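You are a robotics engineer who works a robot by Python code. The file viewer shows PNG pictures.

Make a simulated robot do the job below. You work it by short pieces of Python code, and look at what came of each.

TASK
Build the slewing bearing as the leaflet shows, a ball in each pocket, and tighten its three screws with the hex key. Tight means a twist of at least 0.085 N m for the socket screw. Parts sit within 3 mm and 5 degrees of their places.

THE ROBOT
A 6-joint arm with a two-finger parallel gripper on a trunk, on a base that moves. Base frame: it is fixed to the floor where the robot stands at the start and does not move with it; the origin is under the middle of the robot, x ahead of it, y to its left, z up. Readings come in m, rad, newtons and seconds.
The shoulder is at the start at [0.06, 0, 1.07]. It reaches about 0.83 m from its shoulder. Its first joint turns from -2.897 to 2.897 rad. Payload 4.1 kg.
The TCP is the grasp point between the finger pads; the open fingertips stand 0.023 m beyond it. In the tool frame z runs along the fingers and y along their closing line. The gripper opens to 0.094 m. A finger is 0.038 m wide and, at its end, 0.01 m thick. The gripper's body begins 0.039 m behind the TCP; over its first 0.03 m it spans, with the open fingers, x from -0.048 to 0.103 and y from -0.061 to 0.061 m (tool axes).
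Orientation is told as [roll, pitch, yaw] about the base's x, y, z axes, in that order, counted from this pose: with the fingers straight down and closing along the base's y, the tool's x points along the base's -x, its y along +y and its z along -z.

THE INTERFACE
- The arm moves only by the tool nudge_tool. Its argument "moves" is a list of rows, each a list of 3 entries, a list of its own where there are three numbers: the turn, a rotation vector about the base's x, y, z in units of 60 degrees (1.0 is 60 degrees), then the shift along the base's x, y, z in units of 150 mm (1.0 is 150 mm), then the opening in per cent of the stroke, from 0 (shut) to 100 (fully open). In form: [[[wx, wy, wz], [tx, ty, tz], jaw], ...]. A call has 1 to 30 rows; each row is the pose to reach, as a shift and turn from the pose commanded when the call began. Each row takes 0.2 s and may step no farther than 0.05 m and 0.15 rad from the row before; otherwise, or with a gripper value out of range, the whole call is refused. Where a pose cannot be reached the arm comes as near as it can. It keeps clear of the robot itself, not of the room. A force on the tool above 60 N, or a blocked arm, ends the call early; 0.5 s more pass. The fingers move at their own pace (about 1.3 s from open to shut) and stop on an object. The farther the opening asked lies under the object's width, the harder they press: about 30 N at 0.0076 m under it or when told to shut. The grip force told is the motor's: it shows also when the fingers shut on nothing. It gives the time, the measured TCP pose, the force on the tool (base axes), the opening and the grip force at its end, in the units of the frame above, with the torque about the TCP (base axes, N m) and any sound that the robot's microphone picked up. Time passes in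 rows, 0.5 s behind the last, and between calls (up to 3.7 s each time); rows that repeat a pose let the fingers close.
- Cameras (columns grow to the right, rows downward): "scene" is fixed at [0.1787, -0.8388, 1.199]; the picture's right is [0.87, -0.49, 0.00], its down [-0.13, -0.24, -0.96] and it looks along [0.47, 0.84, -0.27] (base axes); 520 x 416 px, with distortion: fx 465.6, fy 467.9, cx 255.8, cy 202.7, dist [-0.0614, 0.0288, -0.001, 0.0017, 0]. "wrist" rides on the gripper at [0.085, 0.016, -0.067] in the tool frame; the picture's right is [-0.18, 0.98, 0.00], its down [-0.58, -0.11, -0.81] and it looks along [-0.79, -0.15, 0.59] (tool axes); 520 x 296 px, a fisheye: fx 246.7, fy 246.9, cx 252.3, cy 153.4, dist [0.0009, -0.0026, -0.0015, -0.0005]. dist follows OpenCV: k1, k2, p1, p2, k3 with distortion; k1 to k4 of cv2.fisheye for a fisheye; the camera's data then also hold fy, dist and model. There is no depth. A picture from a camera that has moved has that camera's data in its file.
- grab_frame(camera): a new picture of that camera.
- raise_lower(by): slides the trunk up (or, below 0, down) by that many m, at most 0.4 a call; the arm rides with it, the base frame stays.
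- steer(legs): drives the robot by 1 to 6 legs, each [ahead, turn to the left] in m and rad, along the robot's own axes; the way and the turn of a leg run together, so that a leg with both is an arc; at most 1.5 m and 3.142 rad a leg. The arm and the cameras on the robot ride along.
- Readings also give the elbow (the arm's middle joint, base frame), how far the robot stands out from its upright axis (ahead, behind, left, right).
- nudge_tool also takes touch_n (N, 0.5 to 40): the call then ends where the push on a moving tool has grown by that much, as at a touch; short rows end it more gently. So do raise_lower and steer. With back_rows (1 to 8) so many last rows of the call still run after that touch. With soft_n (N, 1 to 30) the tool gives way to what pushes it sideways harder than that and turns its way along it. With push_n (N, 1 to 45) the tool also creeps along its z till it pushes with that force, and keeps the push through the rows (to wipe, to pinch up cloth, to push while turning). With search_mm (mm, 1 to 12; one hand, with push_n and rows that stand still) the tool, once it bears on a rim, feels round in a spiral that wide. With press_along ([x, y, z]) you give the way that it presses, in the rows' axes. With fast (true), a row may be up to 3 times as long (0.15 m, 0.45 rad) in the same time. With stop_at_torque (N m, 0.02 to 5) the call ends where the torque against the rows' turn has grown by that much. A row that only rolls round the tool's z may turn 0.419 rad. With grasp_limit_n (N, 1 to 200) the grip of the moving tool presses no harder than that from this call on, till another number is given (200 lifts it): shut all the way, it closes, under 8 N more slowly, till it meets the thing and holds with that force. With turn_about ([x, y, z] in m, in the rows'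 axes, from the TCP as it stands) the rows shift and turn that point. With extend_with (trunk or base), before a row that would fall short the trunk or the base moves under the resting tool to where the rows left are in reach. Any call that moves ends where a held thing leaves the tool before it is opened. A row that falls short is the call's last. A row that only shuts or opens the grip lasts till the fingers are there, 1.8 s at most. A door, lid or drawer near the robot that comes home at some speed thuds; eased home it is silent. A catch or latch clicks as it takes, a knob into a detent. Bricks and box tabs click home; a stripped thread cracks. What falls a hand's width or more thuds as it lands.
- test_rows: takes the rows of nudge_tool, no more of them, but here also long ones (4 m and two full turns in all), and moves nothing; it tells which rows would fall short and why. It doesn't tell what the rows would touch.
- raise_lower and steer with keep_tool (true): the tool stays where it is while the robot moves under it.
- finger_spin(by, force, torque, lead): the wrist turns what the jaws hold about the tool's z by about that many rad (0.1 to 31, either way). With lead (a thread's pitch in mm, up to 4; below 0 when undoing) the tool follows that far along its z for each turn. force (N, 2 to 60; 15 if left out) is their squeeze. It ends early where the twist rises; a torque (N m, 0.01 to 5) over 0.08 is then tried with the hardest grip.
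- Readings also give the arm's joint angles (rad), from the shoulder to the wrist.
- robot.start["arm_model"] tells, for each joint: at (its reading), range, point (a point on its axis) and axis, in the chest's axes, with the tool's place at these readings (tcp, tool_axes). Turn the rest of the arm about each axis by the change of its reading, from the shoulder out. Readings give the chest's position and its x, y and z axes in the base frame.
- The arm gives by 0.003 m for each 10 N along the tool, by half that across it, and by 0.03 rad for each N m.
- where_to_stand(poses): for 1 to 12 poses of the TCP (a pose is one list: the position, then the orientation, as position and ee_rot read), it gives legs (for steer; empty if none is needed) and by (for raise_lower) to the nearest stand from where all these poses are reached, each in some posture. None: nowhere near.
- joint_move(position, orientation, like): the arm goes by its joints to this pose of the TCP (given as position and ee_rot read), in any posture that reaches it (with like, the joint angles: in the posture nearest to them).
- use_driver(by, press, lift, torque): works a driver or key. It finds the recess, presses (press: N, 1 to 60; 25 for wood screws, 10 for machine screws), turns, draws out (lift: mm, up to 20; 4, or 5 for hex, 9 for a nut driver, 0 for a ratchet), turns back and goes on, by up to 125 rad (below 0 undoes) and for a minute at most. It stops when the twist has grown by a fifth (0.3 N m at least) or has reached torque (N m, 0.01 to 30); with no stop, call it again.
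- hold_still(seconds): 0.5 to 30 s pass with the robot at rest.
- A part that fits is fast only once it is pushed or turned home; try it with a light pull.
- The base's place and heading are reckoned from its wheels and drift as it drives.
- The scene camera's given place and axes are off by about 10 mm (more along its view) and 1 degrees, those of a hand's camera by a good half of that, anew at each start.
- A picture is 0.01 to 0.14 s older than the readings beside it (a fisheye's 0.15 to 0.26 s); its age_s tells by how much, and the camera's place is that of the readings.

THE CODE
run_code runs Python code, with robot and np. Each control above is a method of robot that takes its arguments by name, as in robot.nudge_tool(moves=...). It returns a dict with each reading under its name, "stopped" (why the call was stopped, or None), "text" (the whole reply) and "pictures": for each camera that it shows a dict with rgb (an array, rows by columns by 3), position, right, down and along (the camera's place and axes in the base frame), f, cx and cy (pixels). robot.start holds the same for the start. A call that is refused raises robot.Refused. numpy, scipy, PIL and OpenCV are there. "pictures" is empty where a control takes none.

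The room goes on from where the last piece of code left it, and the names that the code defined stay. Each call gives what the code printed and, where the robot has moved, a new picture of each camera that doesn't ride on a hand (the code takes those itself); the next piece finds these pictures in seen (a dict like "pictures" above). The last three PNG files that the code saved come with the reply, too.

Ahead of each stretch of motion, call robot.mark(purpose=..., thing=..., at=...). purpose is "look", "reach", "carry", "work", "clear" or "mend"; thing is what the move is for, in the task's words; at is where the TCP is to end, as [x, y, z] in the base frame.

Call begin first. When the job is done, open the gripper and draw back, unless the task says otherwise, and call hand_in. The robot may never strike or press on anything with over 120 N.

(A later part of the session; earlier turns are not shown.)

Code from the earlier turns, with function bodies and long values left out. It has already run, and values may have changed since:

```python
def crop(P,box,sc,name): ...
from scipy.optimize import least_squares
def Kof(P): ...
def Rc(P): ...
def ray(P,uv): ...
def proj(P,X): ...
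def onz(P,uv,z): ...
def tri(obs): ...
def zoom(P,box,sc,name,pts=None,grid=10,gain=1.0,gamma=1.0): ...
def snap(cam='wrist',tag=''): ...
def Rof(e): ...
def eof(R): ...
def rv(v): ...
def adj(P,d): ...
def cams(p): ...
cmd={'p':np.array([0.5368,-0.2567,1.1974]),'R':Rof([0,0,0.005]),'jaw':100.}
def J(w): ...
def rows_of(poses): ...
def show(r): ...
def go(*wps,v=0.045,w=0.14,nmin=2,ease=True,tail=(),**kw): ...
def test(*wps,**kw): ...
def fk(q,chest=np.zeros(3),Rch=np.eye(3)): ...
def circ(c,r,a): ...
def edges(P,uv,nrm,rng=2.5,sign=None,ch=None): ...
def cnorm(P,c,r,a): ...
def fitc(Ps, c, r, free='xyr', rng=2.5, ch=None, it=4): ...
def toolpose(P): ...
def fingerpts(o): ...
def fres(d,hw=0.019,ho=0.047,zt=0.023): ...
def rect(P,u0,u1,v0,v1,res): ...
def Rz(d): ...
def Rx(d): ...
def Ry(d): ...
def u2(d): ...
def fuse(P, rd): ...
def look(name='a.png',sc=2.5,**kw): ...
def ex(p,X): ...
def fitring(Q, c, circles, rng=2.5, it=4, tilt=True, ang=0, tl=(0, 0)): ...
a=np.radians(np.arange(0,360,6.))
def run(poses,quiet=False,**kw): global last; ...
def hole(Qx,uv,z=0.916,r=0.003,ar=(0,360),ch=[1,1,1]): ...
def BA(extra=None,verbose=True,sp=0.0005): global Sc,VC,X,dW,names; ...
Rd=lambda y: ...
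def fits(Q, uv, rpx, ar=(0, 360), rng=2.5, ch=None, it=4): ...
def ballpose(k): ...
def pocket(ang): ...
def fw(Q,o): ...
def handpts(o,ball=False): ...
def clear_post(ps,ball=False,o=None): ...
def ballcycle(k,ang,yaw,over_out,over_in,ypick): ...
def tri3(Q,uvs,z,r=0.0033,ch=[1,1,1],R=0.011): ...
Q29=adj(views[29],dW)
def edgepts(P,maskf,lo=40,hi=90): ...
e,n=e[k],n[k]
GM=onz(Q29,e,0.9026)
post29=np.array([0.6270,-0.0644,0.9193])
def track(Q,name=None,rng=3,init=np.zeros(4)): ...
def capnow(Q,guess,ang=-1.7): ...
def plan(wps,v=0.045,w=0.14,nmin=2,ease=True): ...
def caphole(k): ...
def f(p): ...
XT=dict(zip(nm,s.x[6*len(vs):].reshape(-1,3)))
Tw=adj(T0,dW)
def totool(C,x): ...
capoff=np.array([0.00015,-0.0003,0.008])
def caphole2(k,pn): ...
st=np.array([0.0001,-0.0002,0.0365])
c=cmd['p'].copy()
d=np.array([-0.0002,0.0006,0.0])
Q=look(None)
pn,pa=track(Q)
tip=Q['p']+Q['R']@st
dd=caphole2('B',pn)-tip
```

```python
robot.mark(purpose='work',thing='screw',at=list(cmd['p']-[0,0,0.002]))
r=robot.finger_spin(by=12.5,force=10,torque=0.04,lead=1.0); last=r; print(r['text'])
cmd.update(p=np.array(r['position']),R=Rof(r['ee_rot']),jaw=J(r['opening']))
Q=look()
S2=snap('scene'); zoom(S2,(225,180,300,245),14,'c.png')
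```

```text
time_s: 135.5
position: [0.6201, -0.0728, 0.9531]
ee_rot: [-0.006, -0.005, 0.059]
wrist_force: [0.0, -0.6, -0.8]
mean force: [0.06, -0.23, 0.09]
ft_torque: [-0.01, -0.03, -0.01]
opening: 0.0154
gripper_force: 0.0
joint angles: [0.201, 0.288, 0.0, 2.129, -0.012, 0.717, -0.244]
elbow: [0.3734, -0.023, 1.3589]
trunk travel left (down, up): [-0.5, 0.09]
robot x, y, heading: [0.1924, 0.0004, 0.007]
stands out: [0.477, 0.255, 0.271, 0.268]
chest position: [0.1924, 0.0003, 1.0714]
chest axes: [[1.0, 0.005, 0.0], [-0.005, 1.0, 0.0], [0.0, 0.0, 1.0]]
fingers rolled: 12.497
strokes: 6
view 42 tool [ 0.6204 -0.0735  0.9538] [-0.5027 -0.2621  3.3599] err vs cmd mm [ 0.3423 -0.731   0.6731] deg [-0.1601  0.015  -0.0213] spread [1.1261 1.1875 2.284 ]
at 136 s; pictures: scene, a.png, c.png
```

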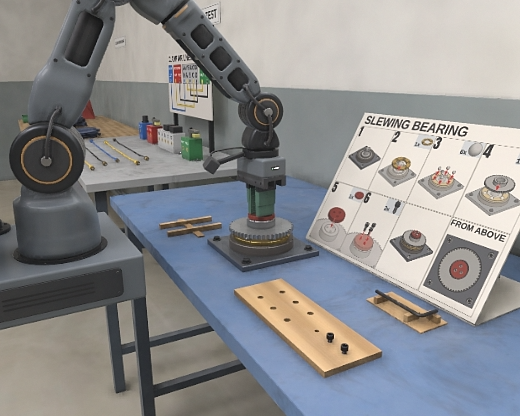

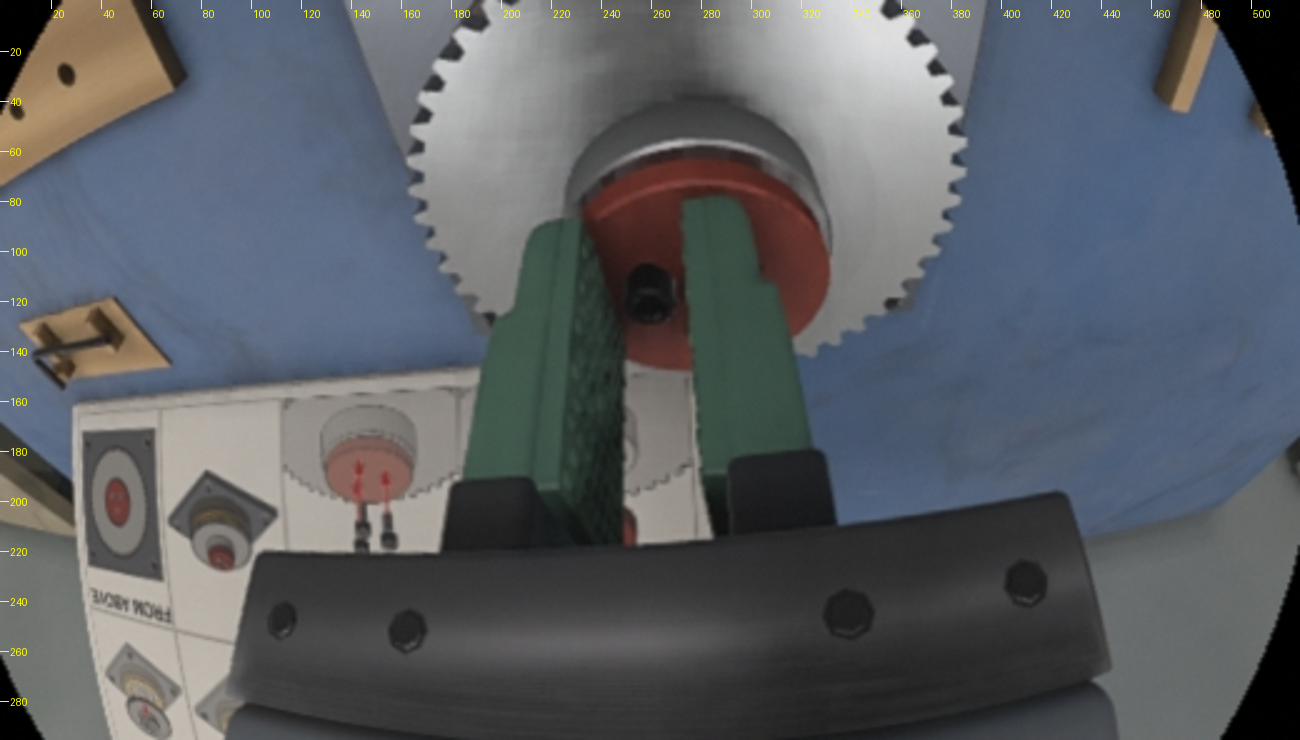

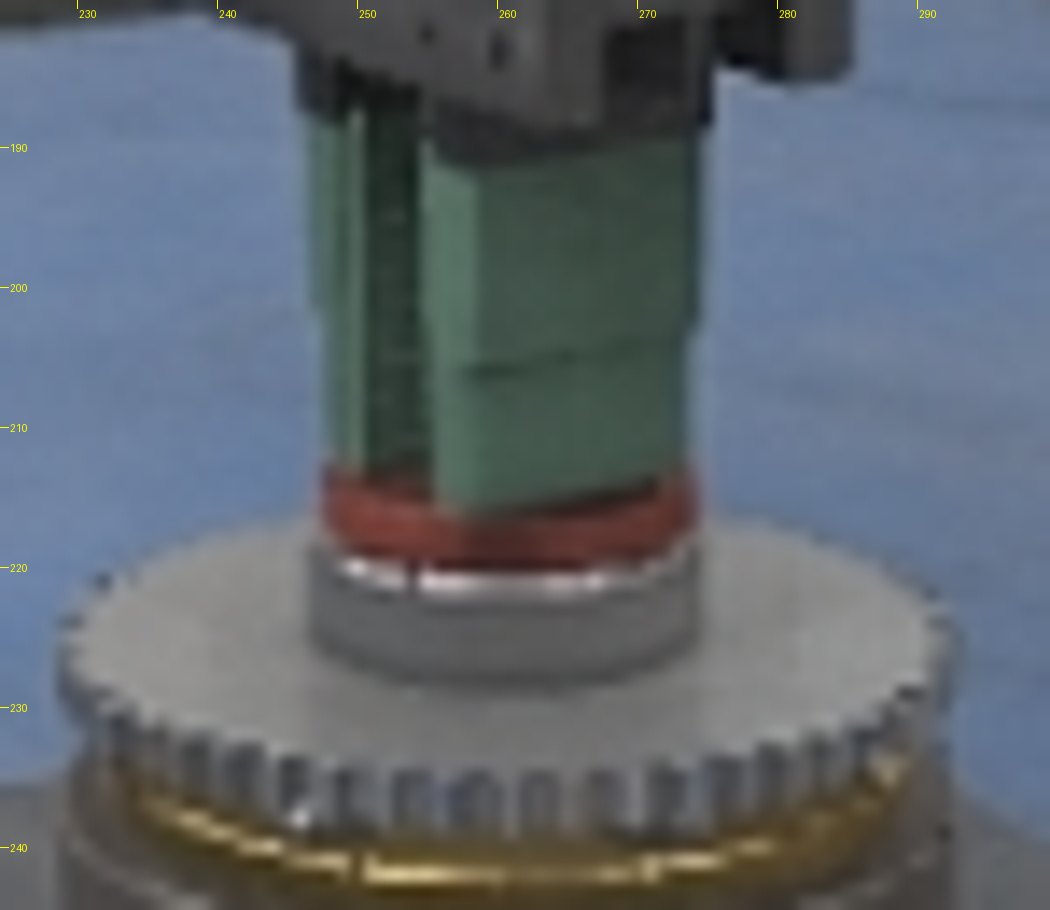

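```python
pn,pa=track(Q,'b.png')
def posthole(k,pn): return pn+0.011*u2(-1.71+{'A':0,'C':120,'B':240}[k])
def headz(Q,k,pn,z0,half=95,ch=[1,0,0]):
    h=posthole(k,pn); d=h-Q['position']; az=np.degrees(np.arctan2(d[1],d[0]))
    f_=fitc([(Q,(az-half,az+half))],[h[0],h[1],pn[2]+0.008+z0],0.0047,'z',rng=3,ch=ch,it=6)
    print('head',k,'top above cap mm',1000*(f_[0][2]-pn[2]-0.008),f_[1:]); return f_[0][:3]
hB=headz(Q,'B',pn,0.0088)
def capfit(Q,pn,arcs):
    f_=fitc([(Q,ar) for ar in arcs],pn+[0,0,0.0075],0.0265,'xy',rng=2.5,ch=[-1,1,1]); print('cap off mm',1000*(f_[0][:2]-pn[:2]),f_[1:])
capfit(Q,pn,[(-5,15),(45,100)])
zoom(Q,(205,50,335,150),9,'c.png',gamma=0.6,pts=np.r_[proj(Q,circ(hB,0.0047,a[::2])),proj(Q,circ(pn+capoff,0.0265,a))])
```

```text
track [ 0.6921 -0.1726 -0.5643] -0.005513951117198243 res 0.0885824280859998 368
head B top above cap mm 8.746719182019865 (np.float64(0.2498582356208353), 41)
cap off mm [ 0.0306 -0.0125] (np.float64(0.03375598485045579), 13)
at 136 s; pictures: b.png, c.png
```

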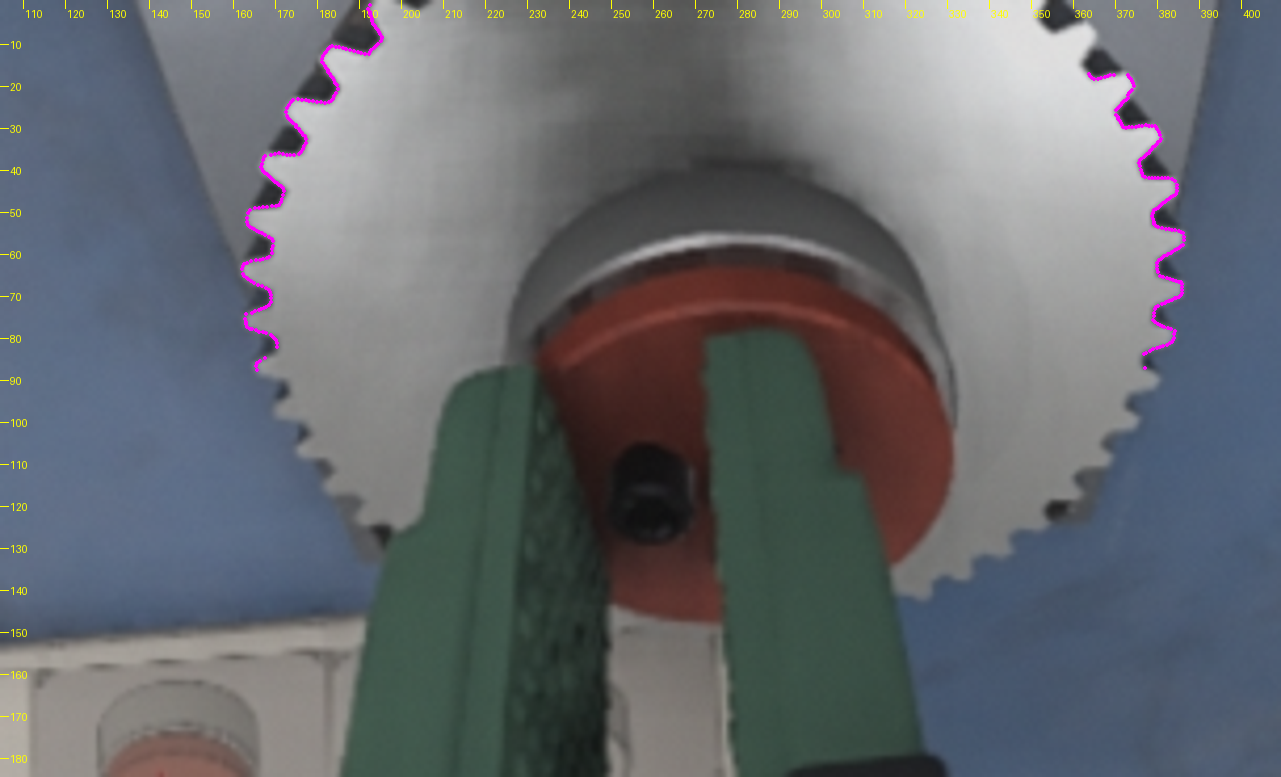

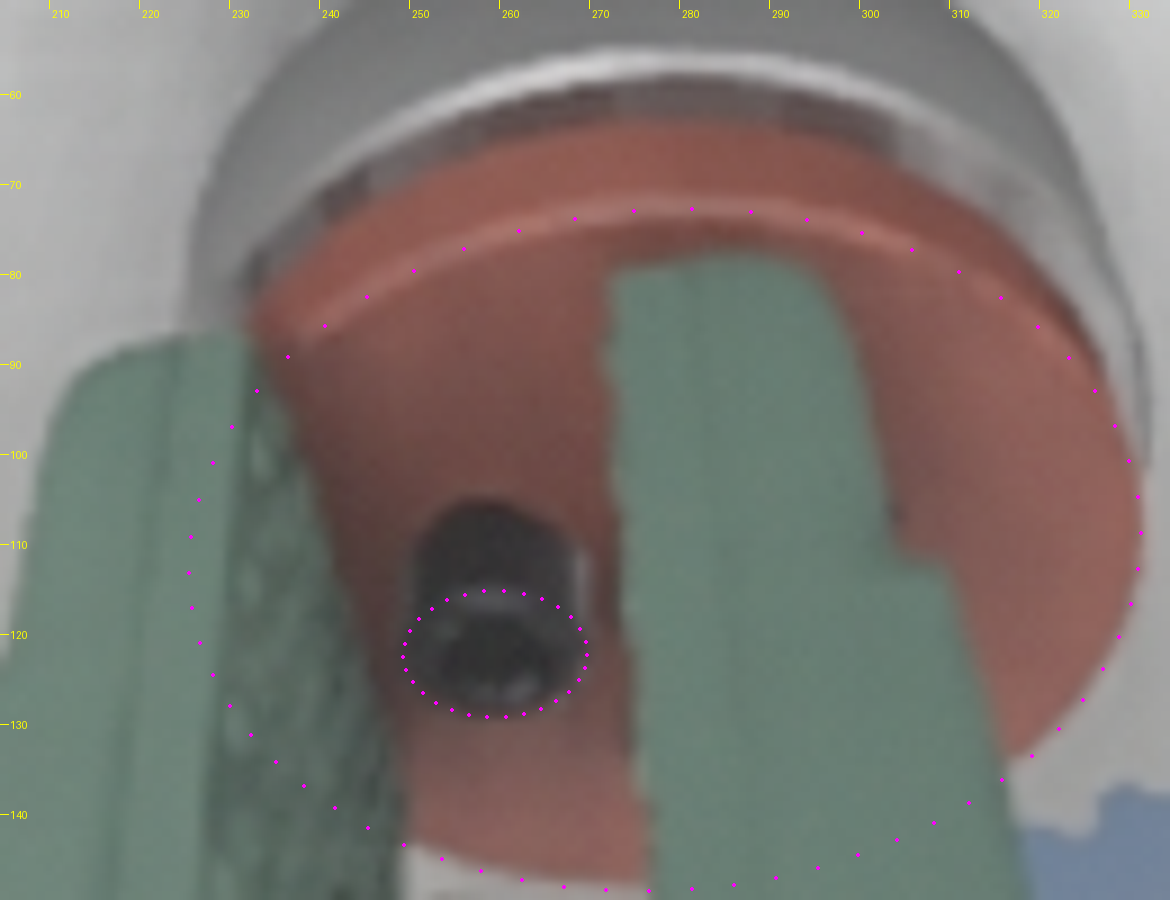

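```python
c=cmd['p'].copy(); g=np.array([XT['s2'][0]+0.011,XT['s2'][1]+0.0004,0.8862]); d=g-c; d[2]=0
robot.mark(purpose='reach',thing='screw',at=list(g))
r=go((c+[0,0,0.018],None,J(0.017)),(c+0.3*d+[0,0,0.02],Rd(0),J(0.019)),(g-0.03*d+[0,0,0.035],),(g+[0,0,0.014],None,J(0.018)),(g,),ease=2,tail=[J(0.005)])
Q=look(); Qs2=Q
zoom(Q,(180,70,295,140),10,'b.png',gamma=0.5,pts=proj(Q,circ(XT['s2'],0.0047,a)))
```

```text
t 140.1 stop None pos [0.5365, -0.4181, 0.8865] rot [-0.003, 0.0, -0.006] F [0.8, -0.3, 0.7] T [0.01, 0.02, -0.04] open 0.0088 gf 20.2
    {'joint angles': [0.977, 0.749, 0.0, 1.599, 0.0, 0.791, -0.97], "joints allow a turn about the tool's z of": [3.84, -1.92]} cmd [ 0.5381 -0.4167  0.8862] [0. 0. 0.]
view 43 tool [ 0.5371 -0.4173  0.887 ] [-0.1328 -0.0375 -0.2034] err vs cmd mm [-0.9798 -0.649   0.7544] deg [-0.1328 -0.0373 -0.2034] spread [1.2986 1.4591 1.5976]
at 140 s; pictures: scene, a.png, b.png
```

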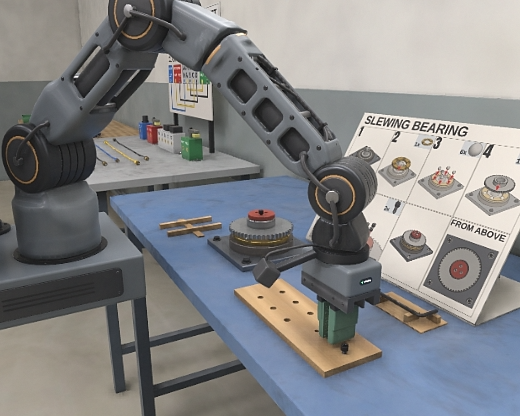

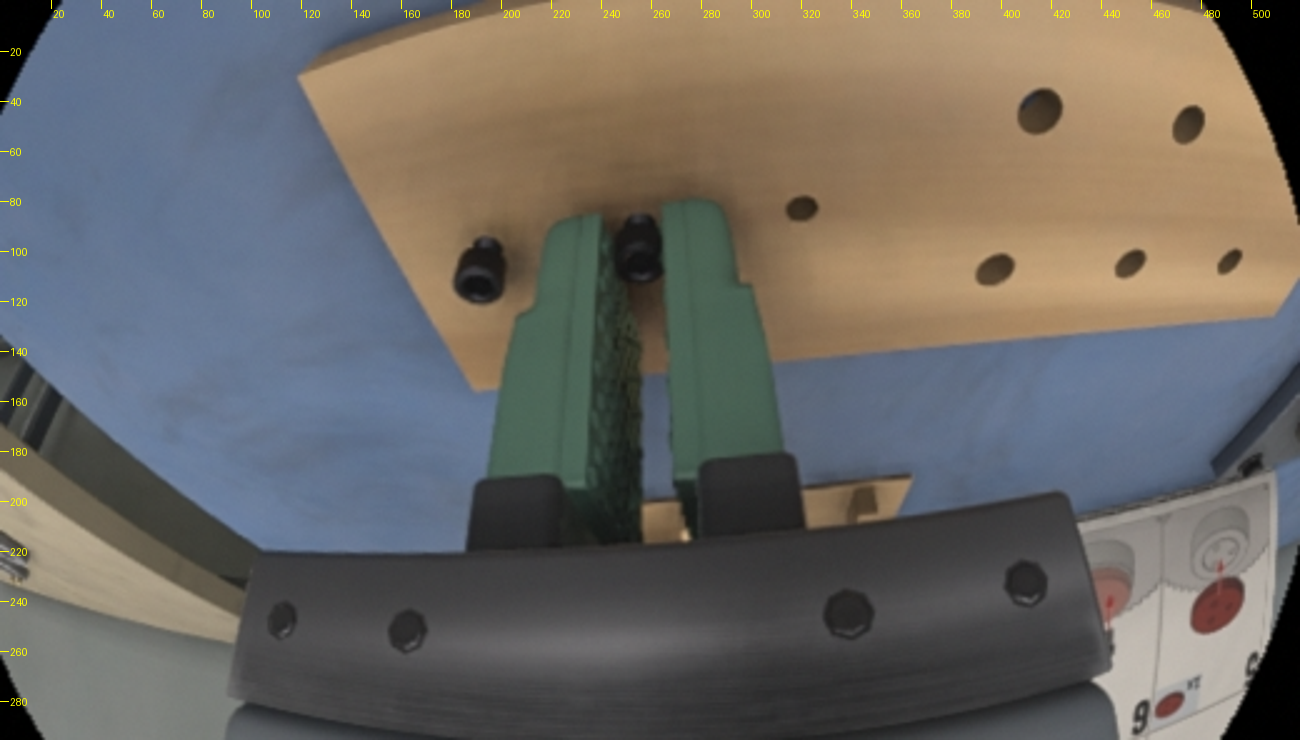

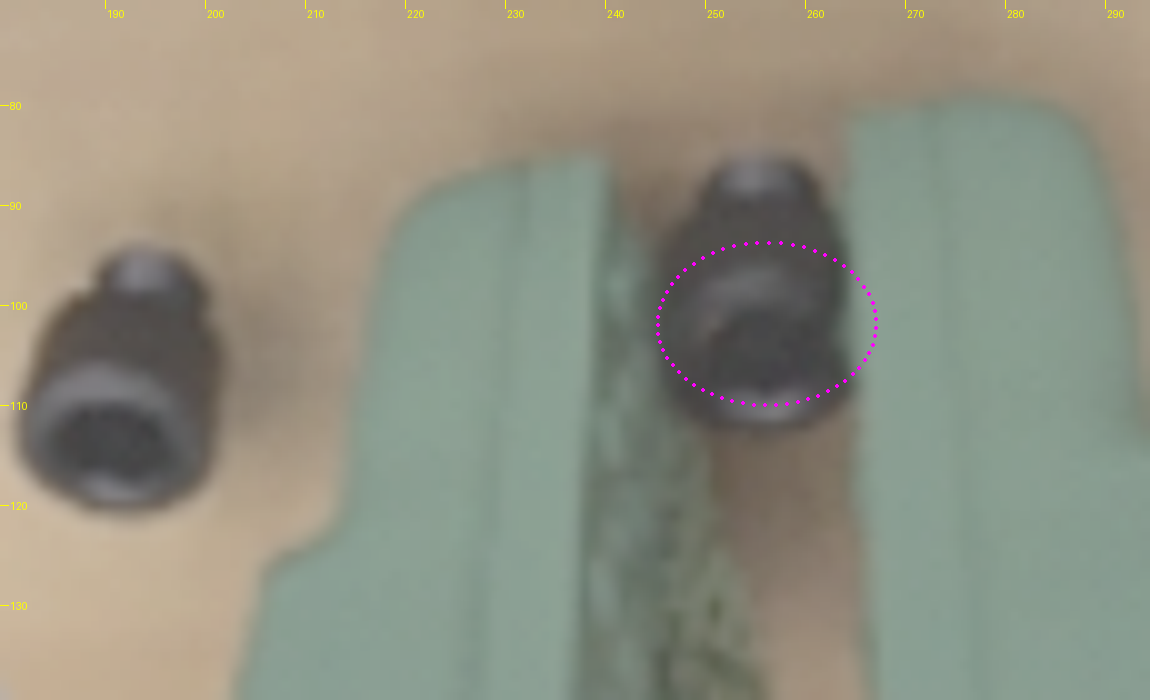

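```python
def traypose(Q,L,scr):
    ob=[]
    for k in L:
        f_=fitc([(Q,(0,360))],XT[k]+[0,0,0.001],0.004,'xyr',rng=4,ch=[1,1,0],it=6); ob.append((XT[k],proj(Q,f_[0][:3])))
    for k in scr:
        d=XT[k]-Q['position']; az=np.degrees(np.arctan2(d[1],d[0]))
        f_=fitc([(Q,(az-95,az+95))],XT[k]+[0,0,0.001],0.0047,'xy',rng=3,ch=[1,1,0],it=6); ob.append((XT[k],proj(Q,f_[0][:3])))
    s=least_squares(lambda p:np.r_[np.ravel([(proj(adj(Q,p),x)-uv)/0.2 for x,uv in ob]),p[:3]/0.002,p[3:]/0.002],np.zeros(6),x_scale=0.001,loss='soft_l1')
    print('tray pose corr',1000*Rc(Q)@s.x[:3],1000*s.x[3:],s.cost); return adj(Q,s.x)
C=traypose(Q,['b3','b2','b6','b5','b4'],['s3']); ht=totool(C,XT['s2']); print('head in tool',ht,proj(Tw,ht-[0.0047,0,0]))
st=np.array([ht[0],-0.0002,ht[2]+0.0186])
postR=np.array([0.6273,-0.0646,0.9185])
t=posthole('A',postR)+[0,0,0.008+0.0028]-Rd(0)@st; print(t)
g=cmd['p'].copy()
robot.mark(purpose='carry',thing='screw',at=list(t-[0,0,0.011]))
r=go((g+[0,0,0.02],),(g+[0.025,0.08,0.07],),(t+[-0.008,-0.04,0.024],),(t+[0,0,0.010],),(t,))
Q=look(); pn,pa=track(Q)
tip=Q['p']+Q['R']@st; hA=posthole('A',pn)+[0,0,0.008]; print('diff',1000*(hA-tip))
zoom(Q,(195,20,335,135),8,'c.png',gamma=0.6,pts=np.r_[proj(Q,circ(hA,0.0033,a[::3])),proj(Q,circ(posthole('C',pn)+[0,0,0.008],0.0033,a[::3])),proj(Q,circ(tip,0.0027,a[::4]))])
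```

```text
tray pose corr [-1.1174  0.4605 -0.7572] [-0.2191 -0.1208  0.1372] 0.3682129638717677
head in tool [ 0.0089 -0.0002  0.0189] [257.6417 112.9336]
[ 0.6472 -0.0647  0.9668]
t 143.3 stop None pos [0.647, -0.0647, 0.9675] rot [-0.003, 0.0, -0.006] F [-0.2, 0.2, 0.1] T [-0.03, -0.01, -0.01] open 0.0088 gf 20.4
    {'joint angles': [0.169, 0.325, 0.0, 2.021, -0.003, 0.796, -0.159], "joints allow a turn about the tool's z of": [3.142, -2.793]} cmd [ 0.6472 -0.0647  0.9668] [0. 0. 0.]
view 44 tool [ 0.6469 -0.065   0.9677] [-0.126   0.0052 -0.2228] err vs cmd mm [-0.3524 -0.2312  0.9098] deg [-0.126   0.0054 -0.2228] spread [0.2053 0.4281 2.1487]
track [-0.0961  0.159  -1.3949] -0.017698307534981465 res 0.1209248927752607 132
diff [-0.0394  0.6378 -4.3061]
at 143 s; pictures: scene, a.png, c.png
```

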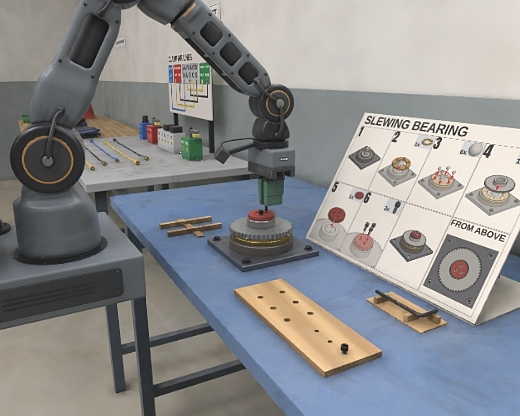

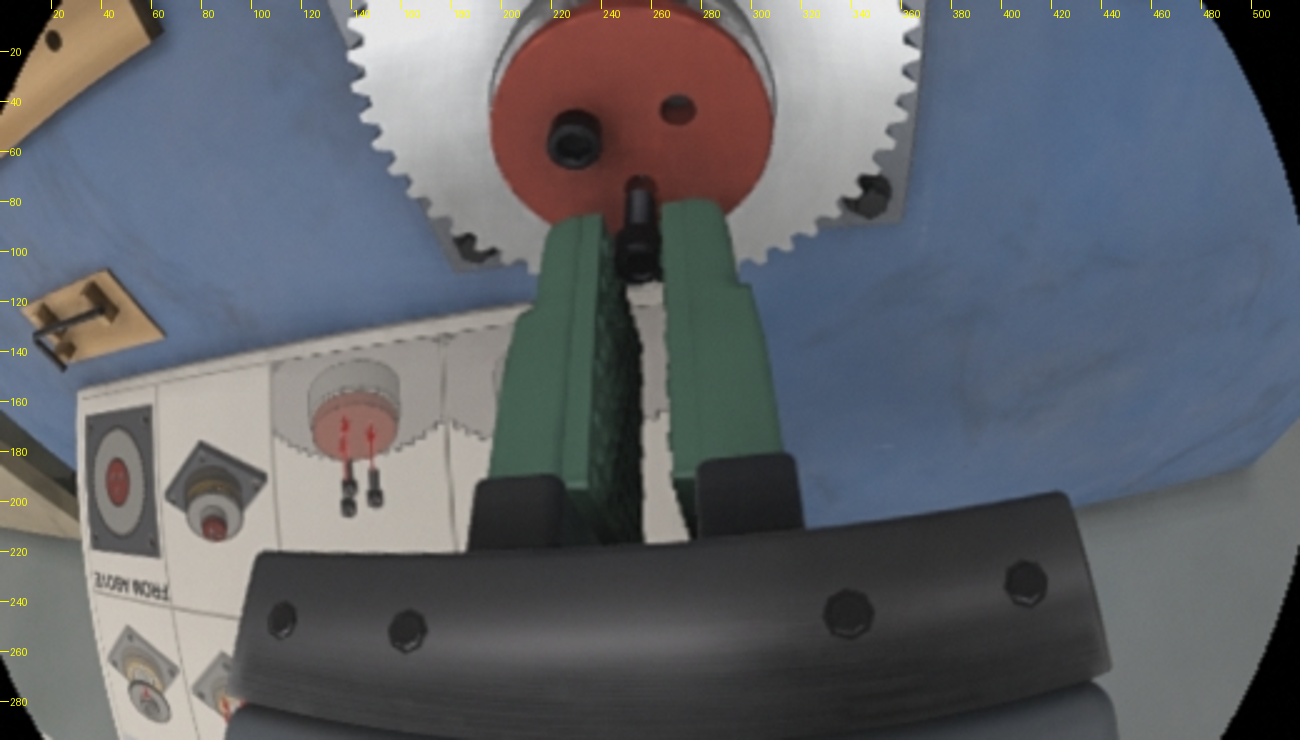

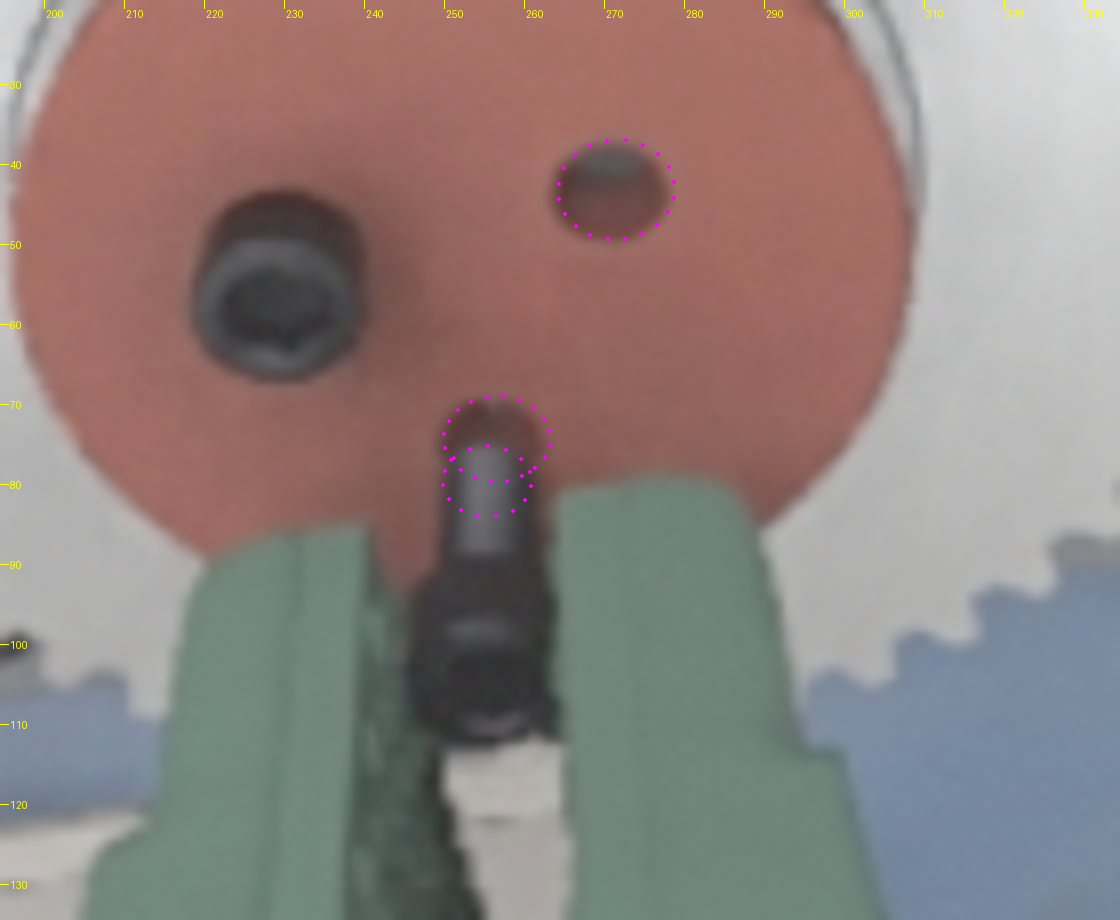

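```python
def feed(d,depth,tn=3.5):
    c=cmd['p'].copy(); zs=[0.0005]+list(np.arange(0.002,depth,0.0018))
    return run([(c+d+[0,0,-z],cmd['R'],cmd['jaw']) for z in zs],touch_n=tn)
def status(k):
    global Q,pn
    Q=look(None); pn,pa=track(Q)
    tip=Q['p']+Q['R']@st; hh=posthole(k,pn)+[0,0,0.008]; print('hole - tip mm',1000*(hh-tip))
    u=proj(Q,hh).astype(int)
    zoom(Q,(u[0]-70,max(0,u[1]-60),u[0]+70,u[1]+60),8,'c.png',gamma=0.6,pts=np.r_[np.concatenate([proj(Q,circ(posthole(j,pn)+[0,0,0.008],0.0033,a[::3])) for j in 'ABC']),proj(Q,circ(pn+[0,0,0.0075],0.0265,a))])
    return hh-tip
r=feed(np.array([0.0002,0.0004,0]),0.0165)
dd=status('A')
```

```text
t 145.6 stop stopped in row 9: the force on the tool changed by as much as was asked; the commanded pose now lies on the row's line, as far along as the tool got pos [0.6478, -0.0641, 0.9562] rot [-0.003, 0.0, -0.006] F [0.4, -0.8, 0.3] T [0.0, 0.01, -0.05] open 0.0088 gf 20.2
    {'joint angles': [0.168, 0.347, 0.0, 2.028, -0.003, 0.764, -0.159], "joints allow a turn about the tool's z of": [3.142, -2.793], 'stopped in row 9': "the force on the tool changed by as much as was asked; the commanded pose now lies on the row's line, as far along as the tool got"} cmd [ 0.6474 -0.0643  0.9572] [0. 0. 0.]
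view 45 tool [ 0.6474 -0.0644  0.9567] [-0.1643 -0.0439 -0.1922] err vs cmd mm [ 0.0123 -0.0798 -0.4758] deg [-0.1644 -0.0436 -0.1922] spread [0.724  0.6347 2.4186]
track [ 0.7842 -0.0212 -0.5401] 0.031660659817122246 res 0.08443998083795708 164
hole - tip mm [ 0.2442 -0.0639  7.5053]
at 146 s; pictures: scene, c.png
```

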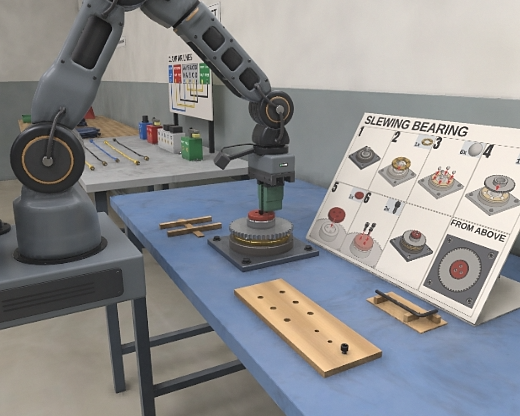

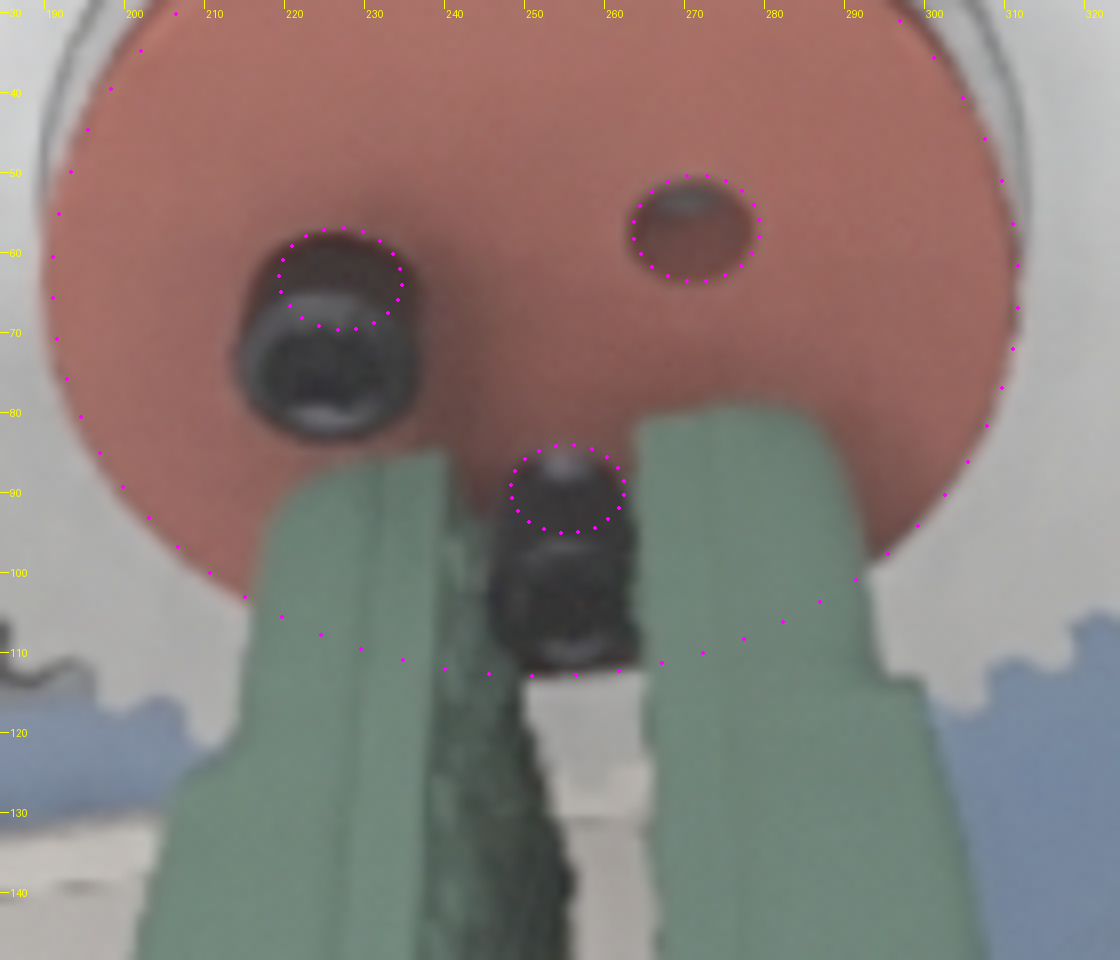

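```python
c=cmd['p'].copy()
robot.mark(purpose='clear',thing='screw',at=list(c+[0,0,0.018]))
r=run([(c,cmd['R'],J(0.015))])
dd=status('A'); headz(Q,'A',pn,0.011,ch=[1,0,0],half=80); headz(Q,'B',pn,0.009)
yp=20
g=np.array([XT['s3'][0],XT['s3'][1]+0.0006,0.8862])-Rd(yp)@[0.0115,0,0]; d=g-c; d[2]=0
robot.mark(purpose='reach',thing='screw',at=list(g))
r=go((c+[0,0,0.018],None,J(0.016)),(c+0.3*d+[0,0,0.02],Rd(6),J(0.019)),(g-0.03*d+[0,0,0.035],Rd(yp)),(g+[0,0,0.014],None,J(0.018)),(g,),ease=2,tail=[J(0.005)])
Q=look(); Qs3=Q
zoom(Q,(200,60,400,140),6,'b.png',gamma=0.5,pts=proj(Q,circ(XT['s3'],0.0047,a)))
```

```text
t 146.1 stop None pos [0.6477, -0.0641, 0.9561] rot [-0.003, 0.0, -0.006] F [-0.3, 0.0, -0.1] T [0.03, -0.03, 0.01] open 0.0146 gf 0.0
    {'mean force': [-0.11, 0.38, 0.05], 'joint angles': [0.168, 0.347, 0.0, 2.03, -0.003, 0.764, -0.157], "joints allow a turn about the tool's z of": [3.142, -2.793]} cmd [ 0.6474 -0.0643  0.9572] [0. 0. 0.]
view 46 tool [ 0.6471 -0.0644  0.9565] [-0.1577 -0.004  -0.234 ] err vs cmd mm [-0.2861 -0.0526 -0.7209] deg [-0.1577 -0.0037 -0.234 ] spread [1.0507 0.5407 2.0013]
track [ 0.4746  0.0556 -0.6954] -0.03645870219012297 res 0.10176602082112485 164
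hole - tip mm [ 0.2593 -0.0252  7.589 ]
head A top above cap mm 11.035625680663193 (np.float64(0.26749304040006583), 24)
head B top above cap mm 8.636235255173215 (np.float64(0.09647159111441835), 48)
t 150.5 stop None pos [0.5361, -0.4441, 0.8847] rot [-0.004, -0.002, 0.346] F [0.2, -0.2, -0.3] T [0.0, 0.0, 0.02] open 0.009 gf 20.5
    {'joint angles': [1.009, 0.808, 0.0, 1.489, 0.002, 0.841, -1.351], "joints allow a turn about the tool's z of": [4.363, -1.571]} cmd [ 0.5369 -0.4424  0.8862] [0.     0.     0.3491]
view 47 tool [ 0.536  -0.4441  0.8859] [-0.2062 -0.1157 19.8402] err vs cmd mm [-0.9504 -1.7291 -0.3469] deg [-0.1544 -0.179  -0.16  ] spread [0.4825 0.121  2.6371]
at 151 s; pictures: scene, c.png, a.png, b.png
```

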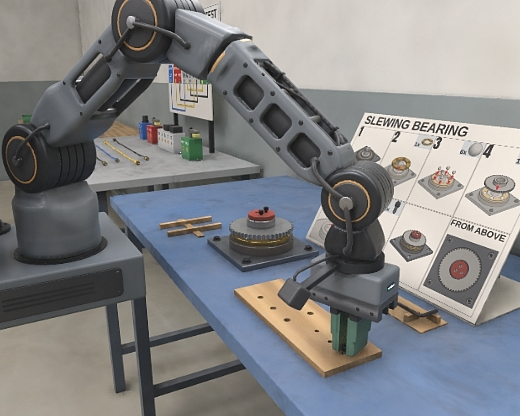

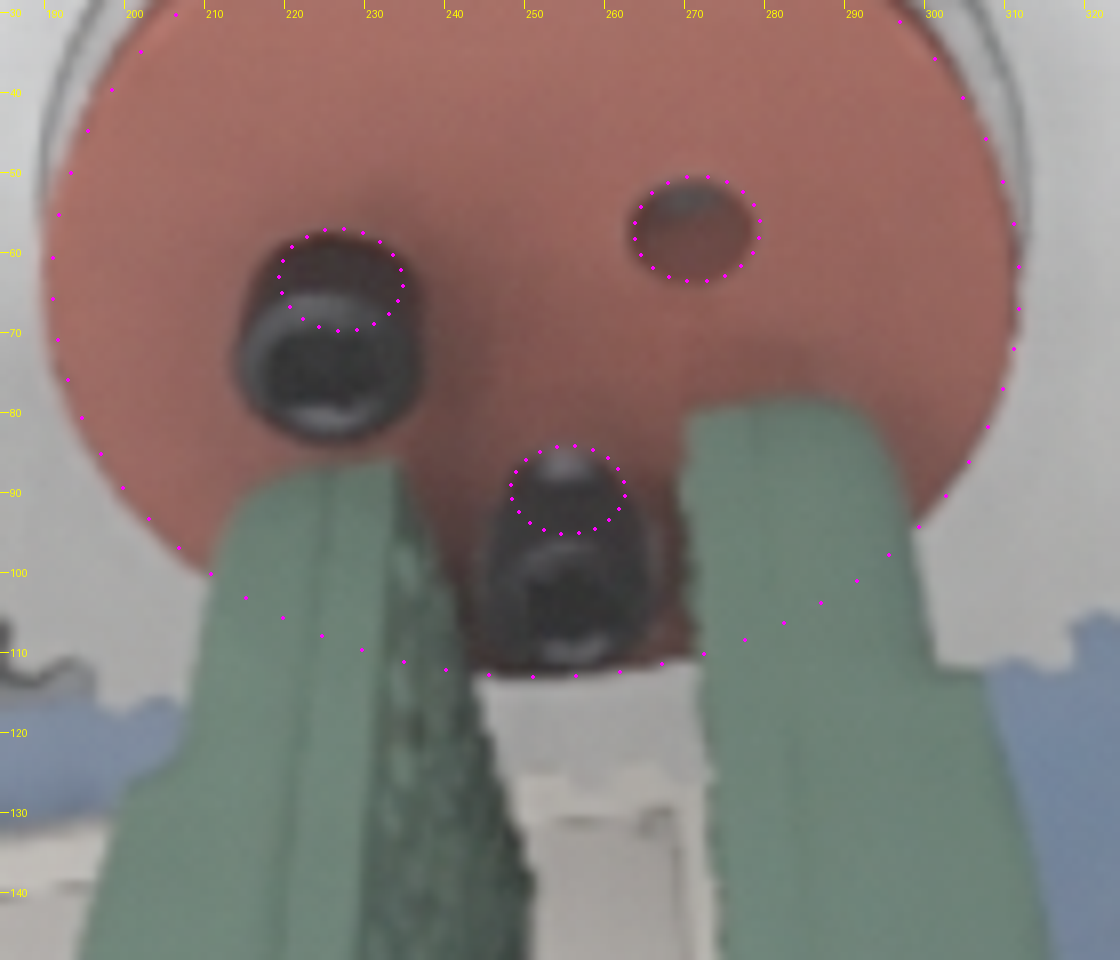

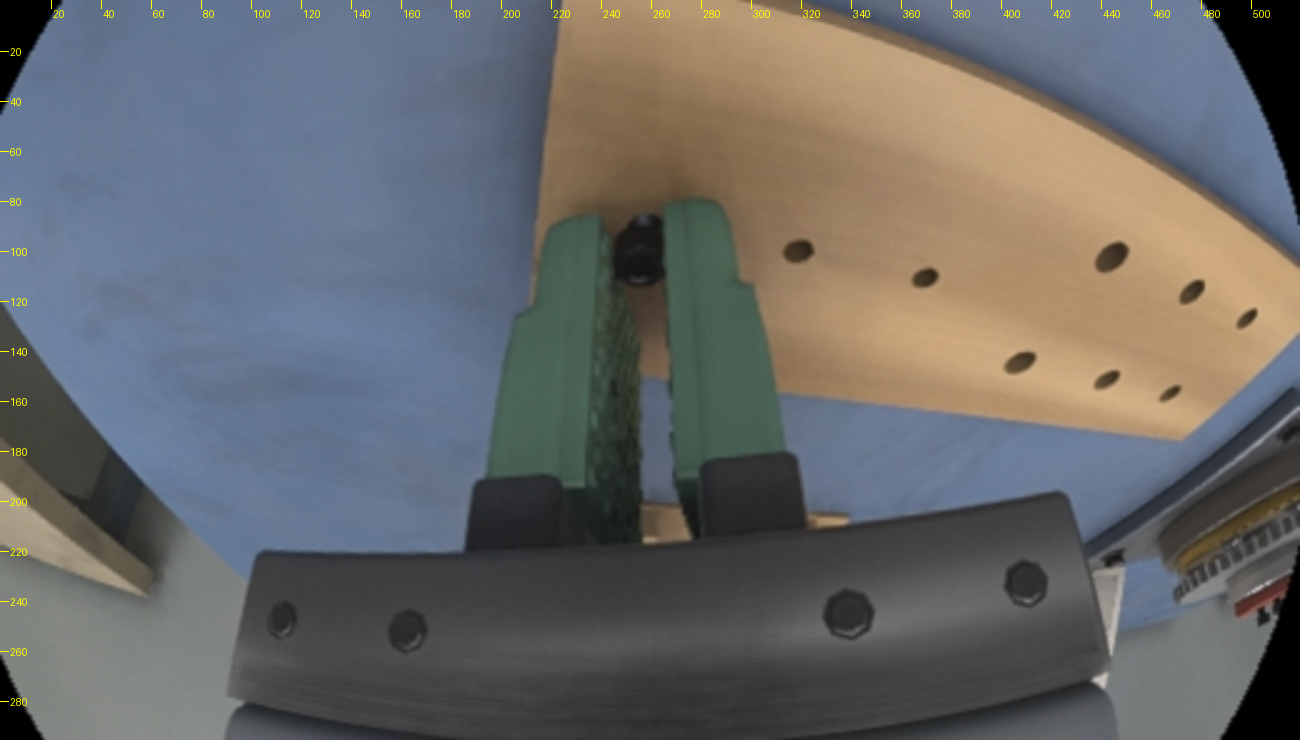

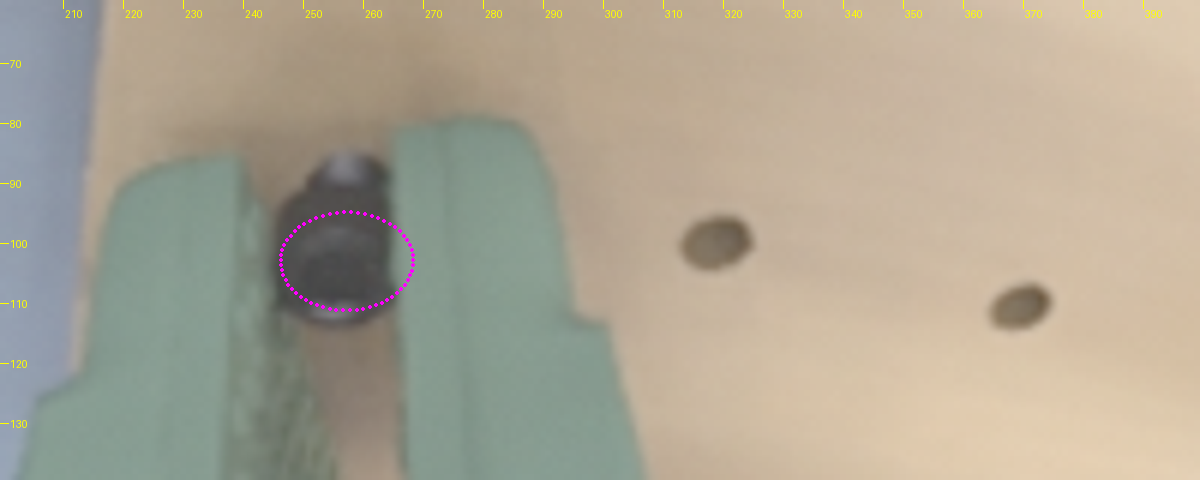

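```python
XT['t1']=np.r_[XT['s1'][:2],0.857]; XT['t2']=np.r_[XT['s2'][:2],0.857]
C=traypose(Q,['b3','b2','b6','b5','t1','t2'],[]); ht=totool(C,XT['s3']); print('head in tool',ht,proj(Tw,ht-[0.0047,0,0]))
st=np.array([ht[0],-0.0002,ht[2]+0.0186])
Rc3=Rd(118.3)
t=posthole('C',postR)+[0,0,0.008+0.0028]-Rc3@st; print(t)
g=cmd['p'].copy()
wps=[(g+[0,0,0.02],),(g+[0.022,0.09,0.072],Rd(45)),(t+[-0.008,-0.04,0.027],Rd(112)),(t+[0,0,0.011],Rc3),(t,)]
test(*wps)
robot.mark(purpose='carry',thing='screw',at=list(t-[0,0,0.011]))
r=go(*wps)
Q=look()
```

```text
tray pose corr [-0.5541 -0.6784 -0.2771] [ 0.0363  0.3109 -0.2552] 0.6673160872838082
head in tool [0.0095 0.0012 0.0182] [260.5102 112.5968]
[ 0.6174 -0.0466  0.9661]
every row is in reach
t 154.2 stop None pos [0.6176, -0.0487, 0.9669] rot [-0.003, 0.001, 2.058] F [0.0, -0.1, 0.1] T [0.03, 0.0, -0.01] open 0.009 gf 19.8
    {'joint angles': [0.138, 0.246, 0.0, 2.142, -0.002, 0.75, -2.189], "joints allow a turn about the tool's z of": [5.061, -0.698]} cmd [ 0.6174 -0.0466  0.9661] [0.     0.     2.0647]
view 48 tool [ 0.6177 -0.0487  0.9668] [ -0.1351   0.1508 117.8996] err vs cmd mm [ 0.2534 -2.0228  0.6692] deg [-0.0694 -0.1902 -0.4002] spread [0.1631 0.2204 1.6055]
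at 154 s; pictures: scene, a.png
```

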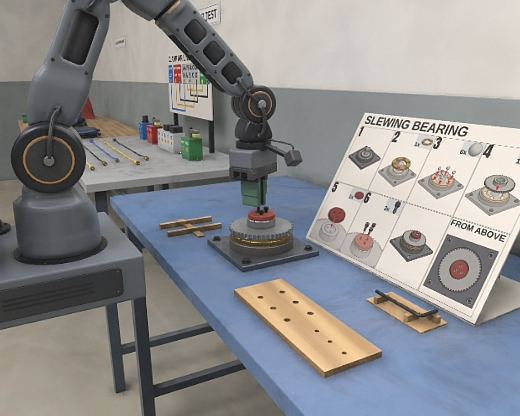

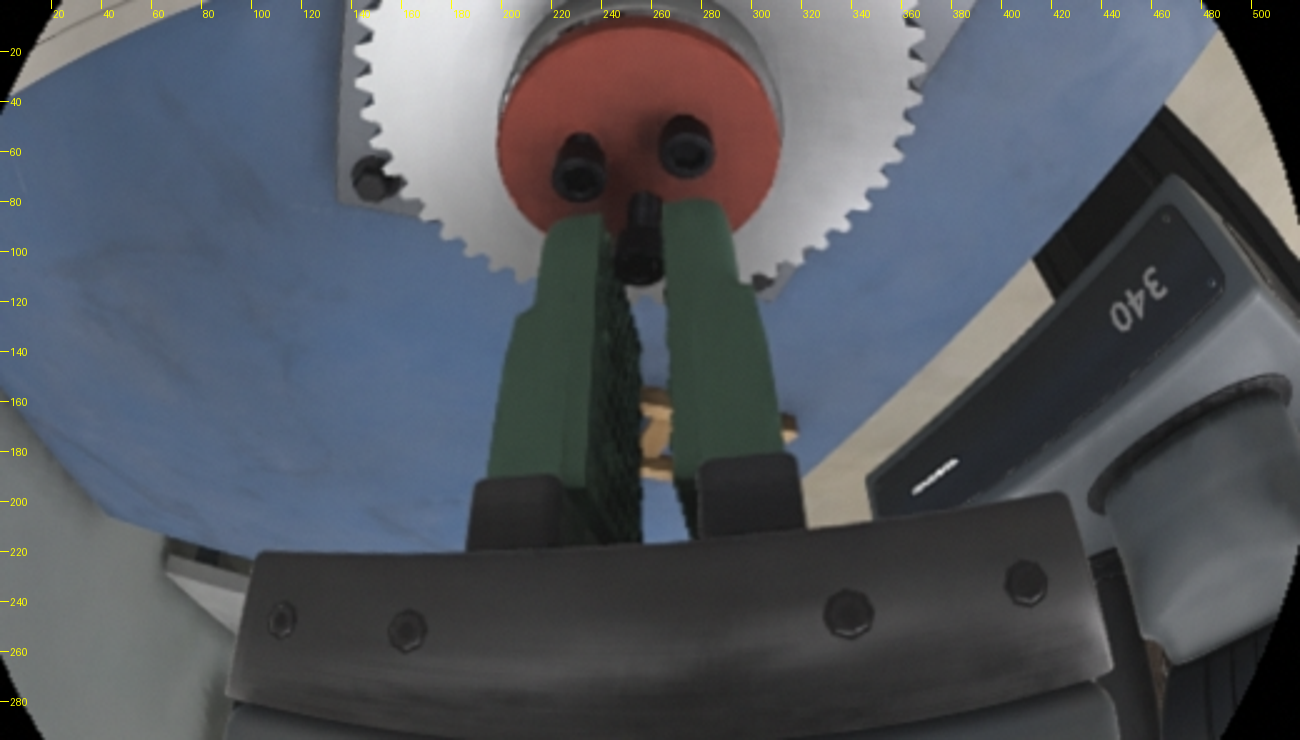

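```python
GM0=GM.copy(); GT0=onz(Q29,e+0.5*np.c_[-n[:,1],n[:,0]],0.9026); gc0=np.array([0.6265,-0.0644,0.9026])
def track(Q,name=None,rng=3,init=np.zeros(4),turn=None):
    if turn is None:
        d=post29-Q['position']; turn=7.5*np.round(np.degrees(np.arctan2(d[1],d[0]))/7.5+1)
    def rot(Xs,t): return gc0+(Xs-gc0)@Rz(t).T
    G1=rot(GM0,turn); G2=rot(GT0,turn)
    p=init.copy()
    def T(p,Xs): return post29+p[:3]+(Xs-post29)@rv([0,0,p[3]]).T
    for it in range(7):
        uv=proj(Q,T(p,G1)); tt=proj(Q,T(p,G2))-uv; nn=np.c_[tt[:,1],-tt[:,0]]; nn/=np.linalg.norm(nn,axis=1)[:,None]
        ee,ok=edges(Q,uv,nn,rng,ch=[1,0,0])
        s=least_squares(lambda x:(((proj(Q,T(x,G1))-ee)*nn).sum(1))[ok],p,loss='cauchy',f_scale=0.3,x_scale=[.001]*3+[.02]); p=s.x; rng=max(1.25,rng*.75)
    print('track',turn,1000*p[:3],np.degrees(p[3]),'res',np.median(np.abs(s.fun)),ok.sum())
    if name: zoom(Q,(105,0,410,185),4.2,name,pts=proj(Q,T(p,G1)))
    return post29+p[:3],-1.71+np.degrees(p[3])
pn,pa=track(Q,'b.png',turn=120); pn2,_=track(Q,turn=105); pn3,_=track(Q,turn=135)
hA=headz(Q,'A',pn,0.011); hB=headz(Q,'B',pn,0.0087)
hh=posthole('C',pn)+[0,0,0.008]; tip=Q['p']+Q['R']@st; print(1000*Q['R'].T@(hh-tip))
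zoom(Q,(210,35,300,120),13,'c.png',gamma=0.5,pts=np.r_[proj(Q,circ(hh,0.0033,a[::3])),proj(Q,circ(hA,0.0047,a[::3])),proj(Q,circ(hB,0.0047,a[::3])),proj(Tw,[[st[0],-0.0002+s_*0.0029,z] for s_ in(1,-1) for z in(0.028,0.031,0.034,0.0368)])])
```

```text
track 120 [-0.3402 -0.6796  2.5543] -1.1033166353781603 res 0.1815581624456365 96
track 105 [-2.4055  0.8441 -0.0184] 0.010861354134274286 res 0.10126077541508126 151
track 135 [-2.5777 -7.7183  7.3609] 3.368963555386282 res 0.1694013929241297 83
head A top above cap mm 11.181895419821737 (np.float64(0.6165280559167768), 11)
head B top above cap mm 9.705932474965103 (np.float64(0.5700752539588685), 15)
[-1.8809  0.0884  0.1355]
at 154 s; pictures: b.png, c.png
```

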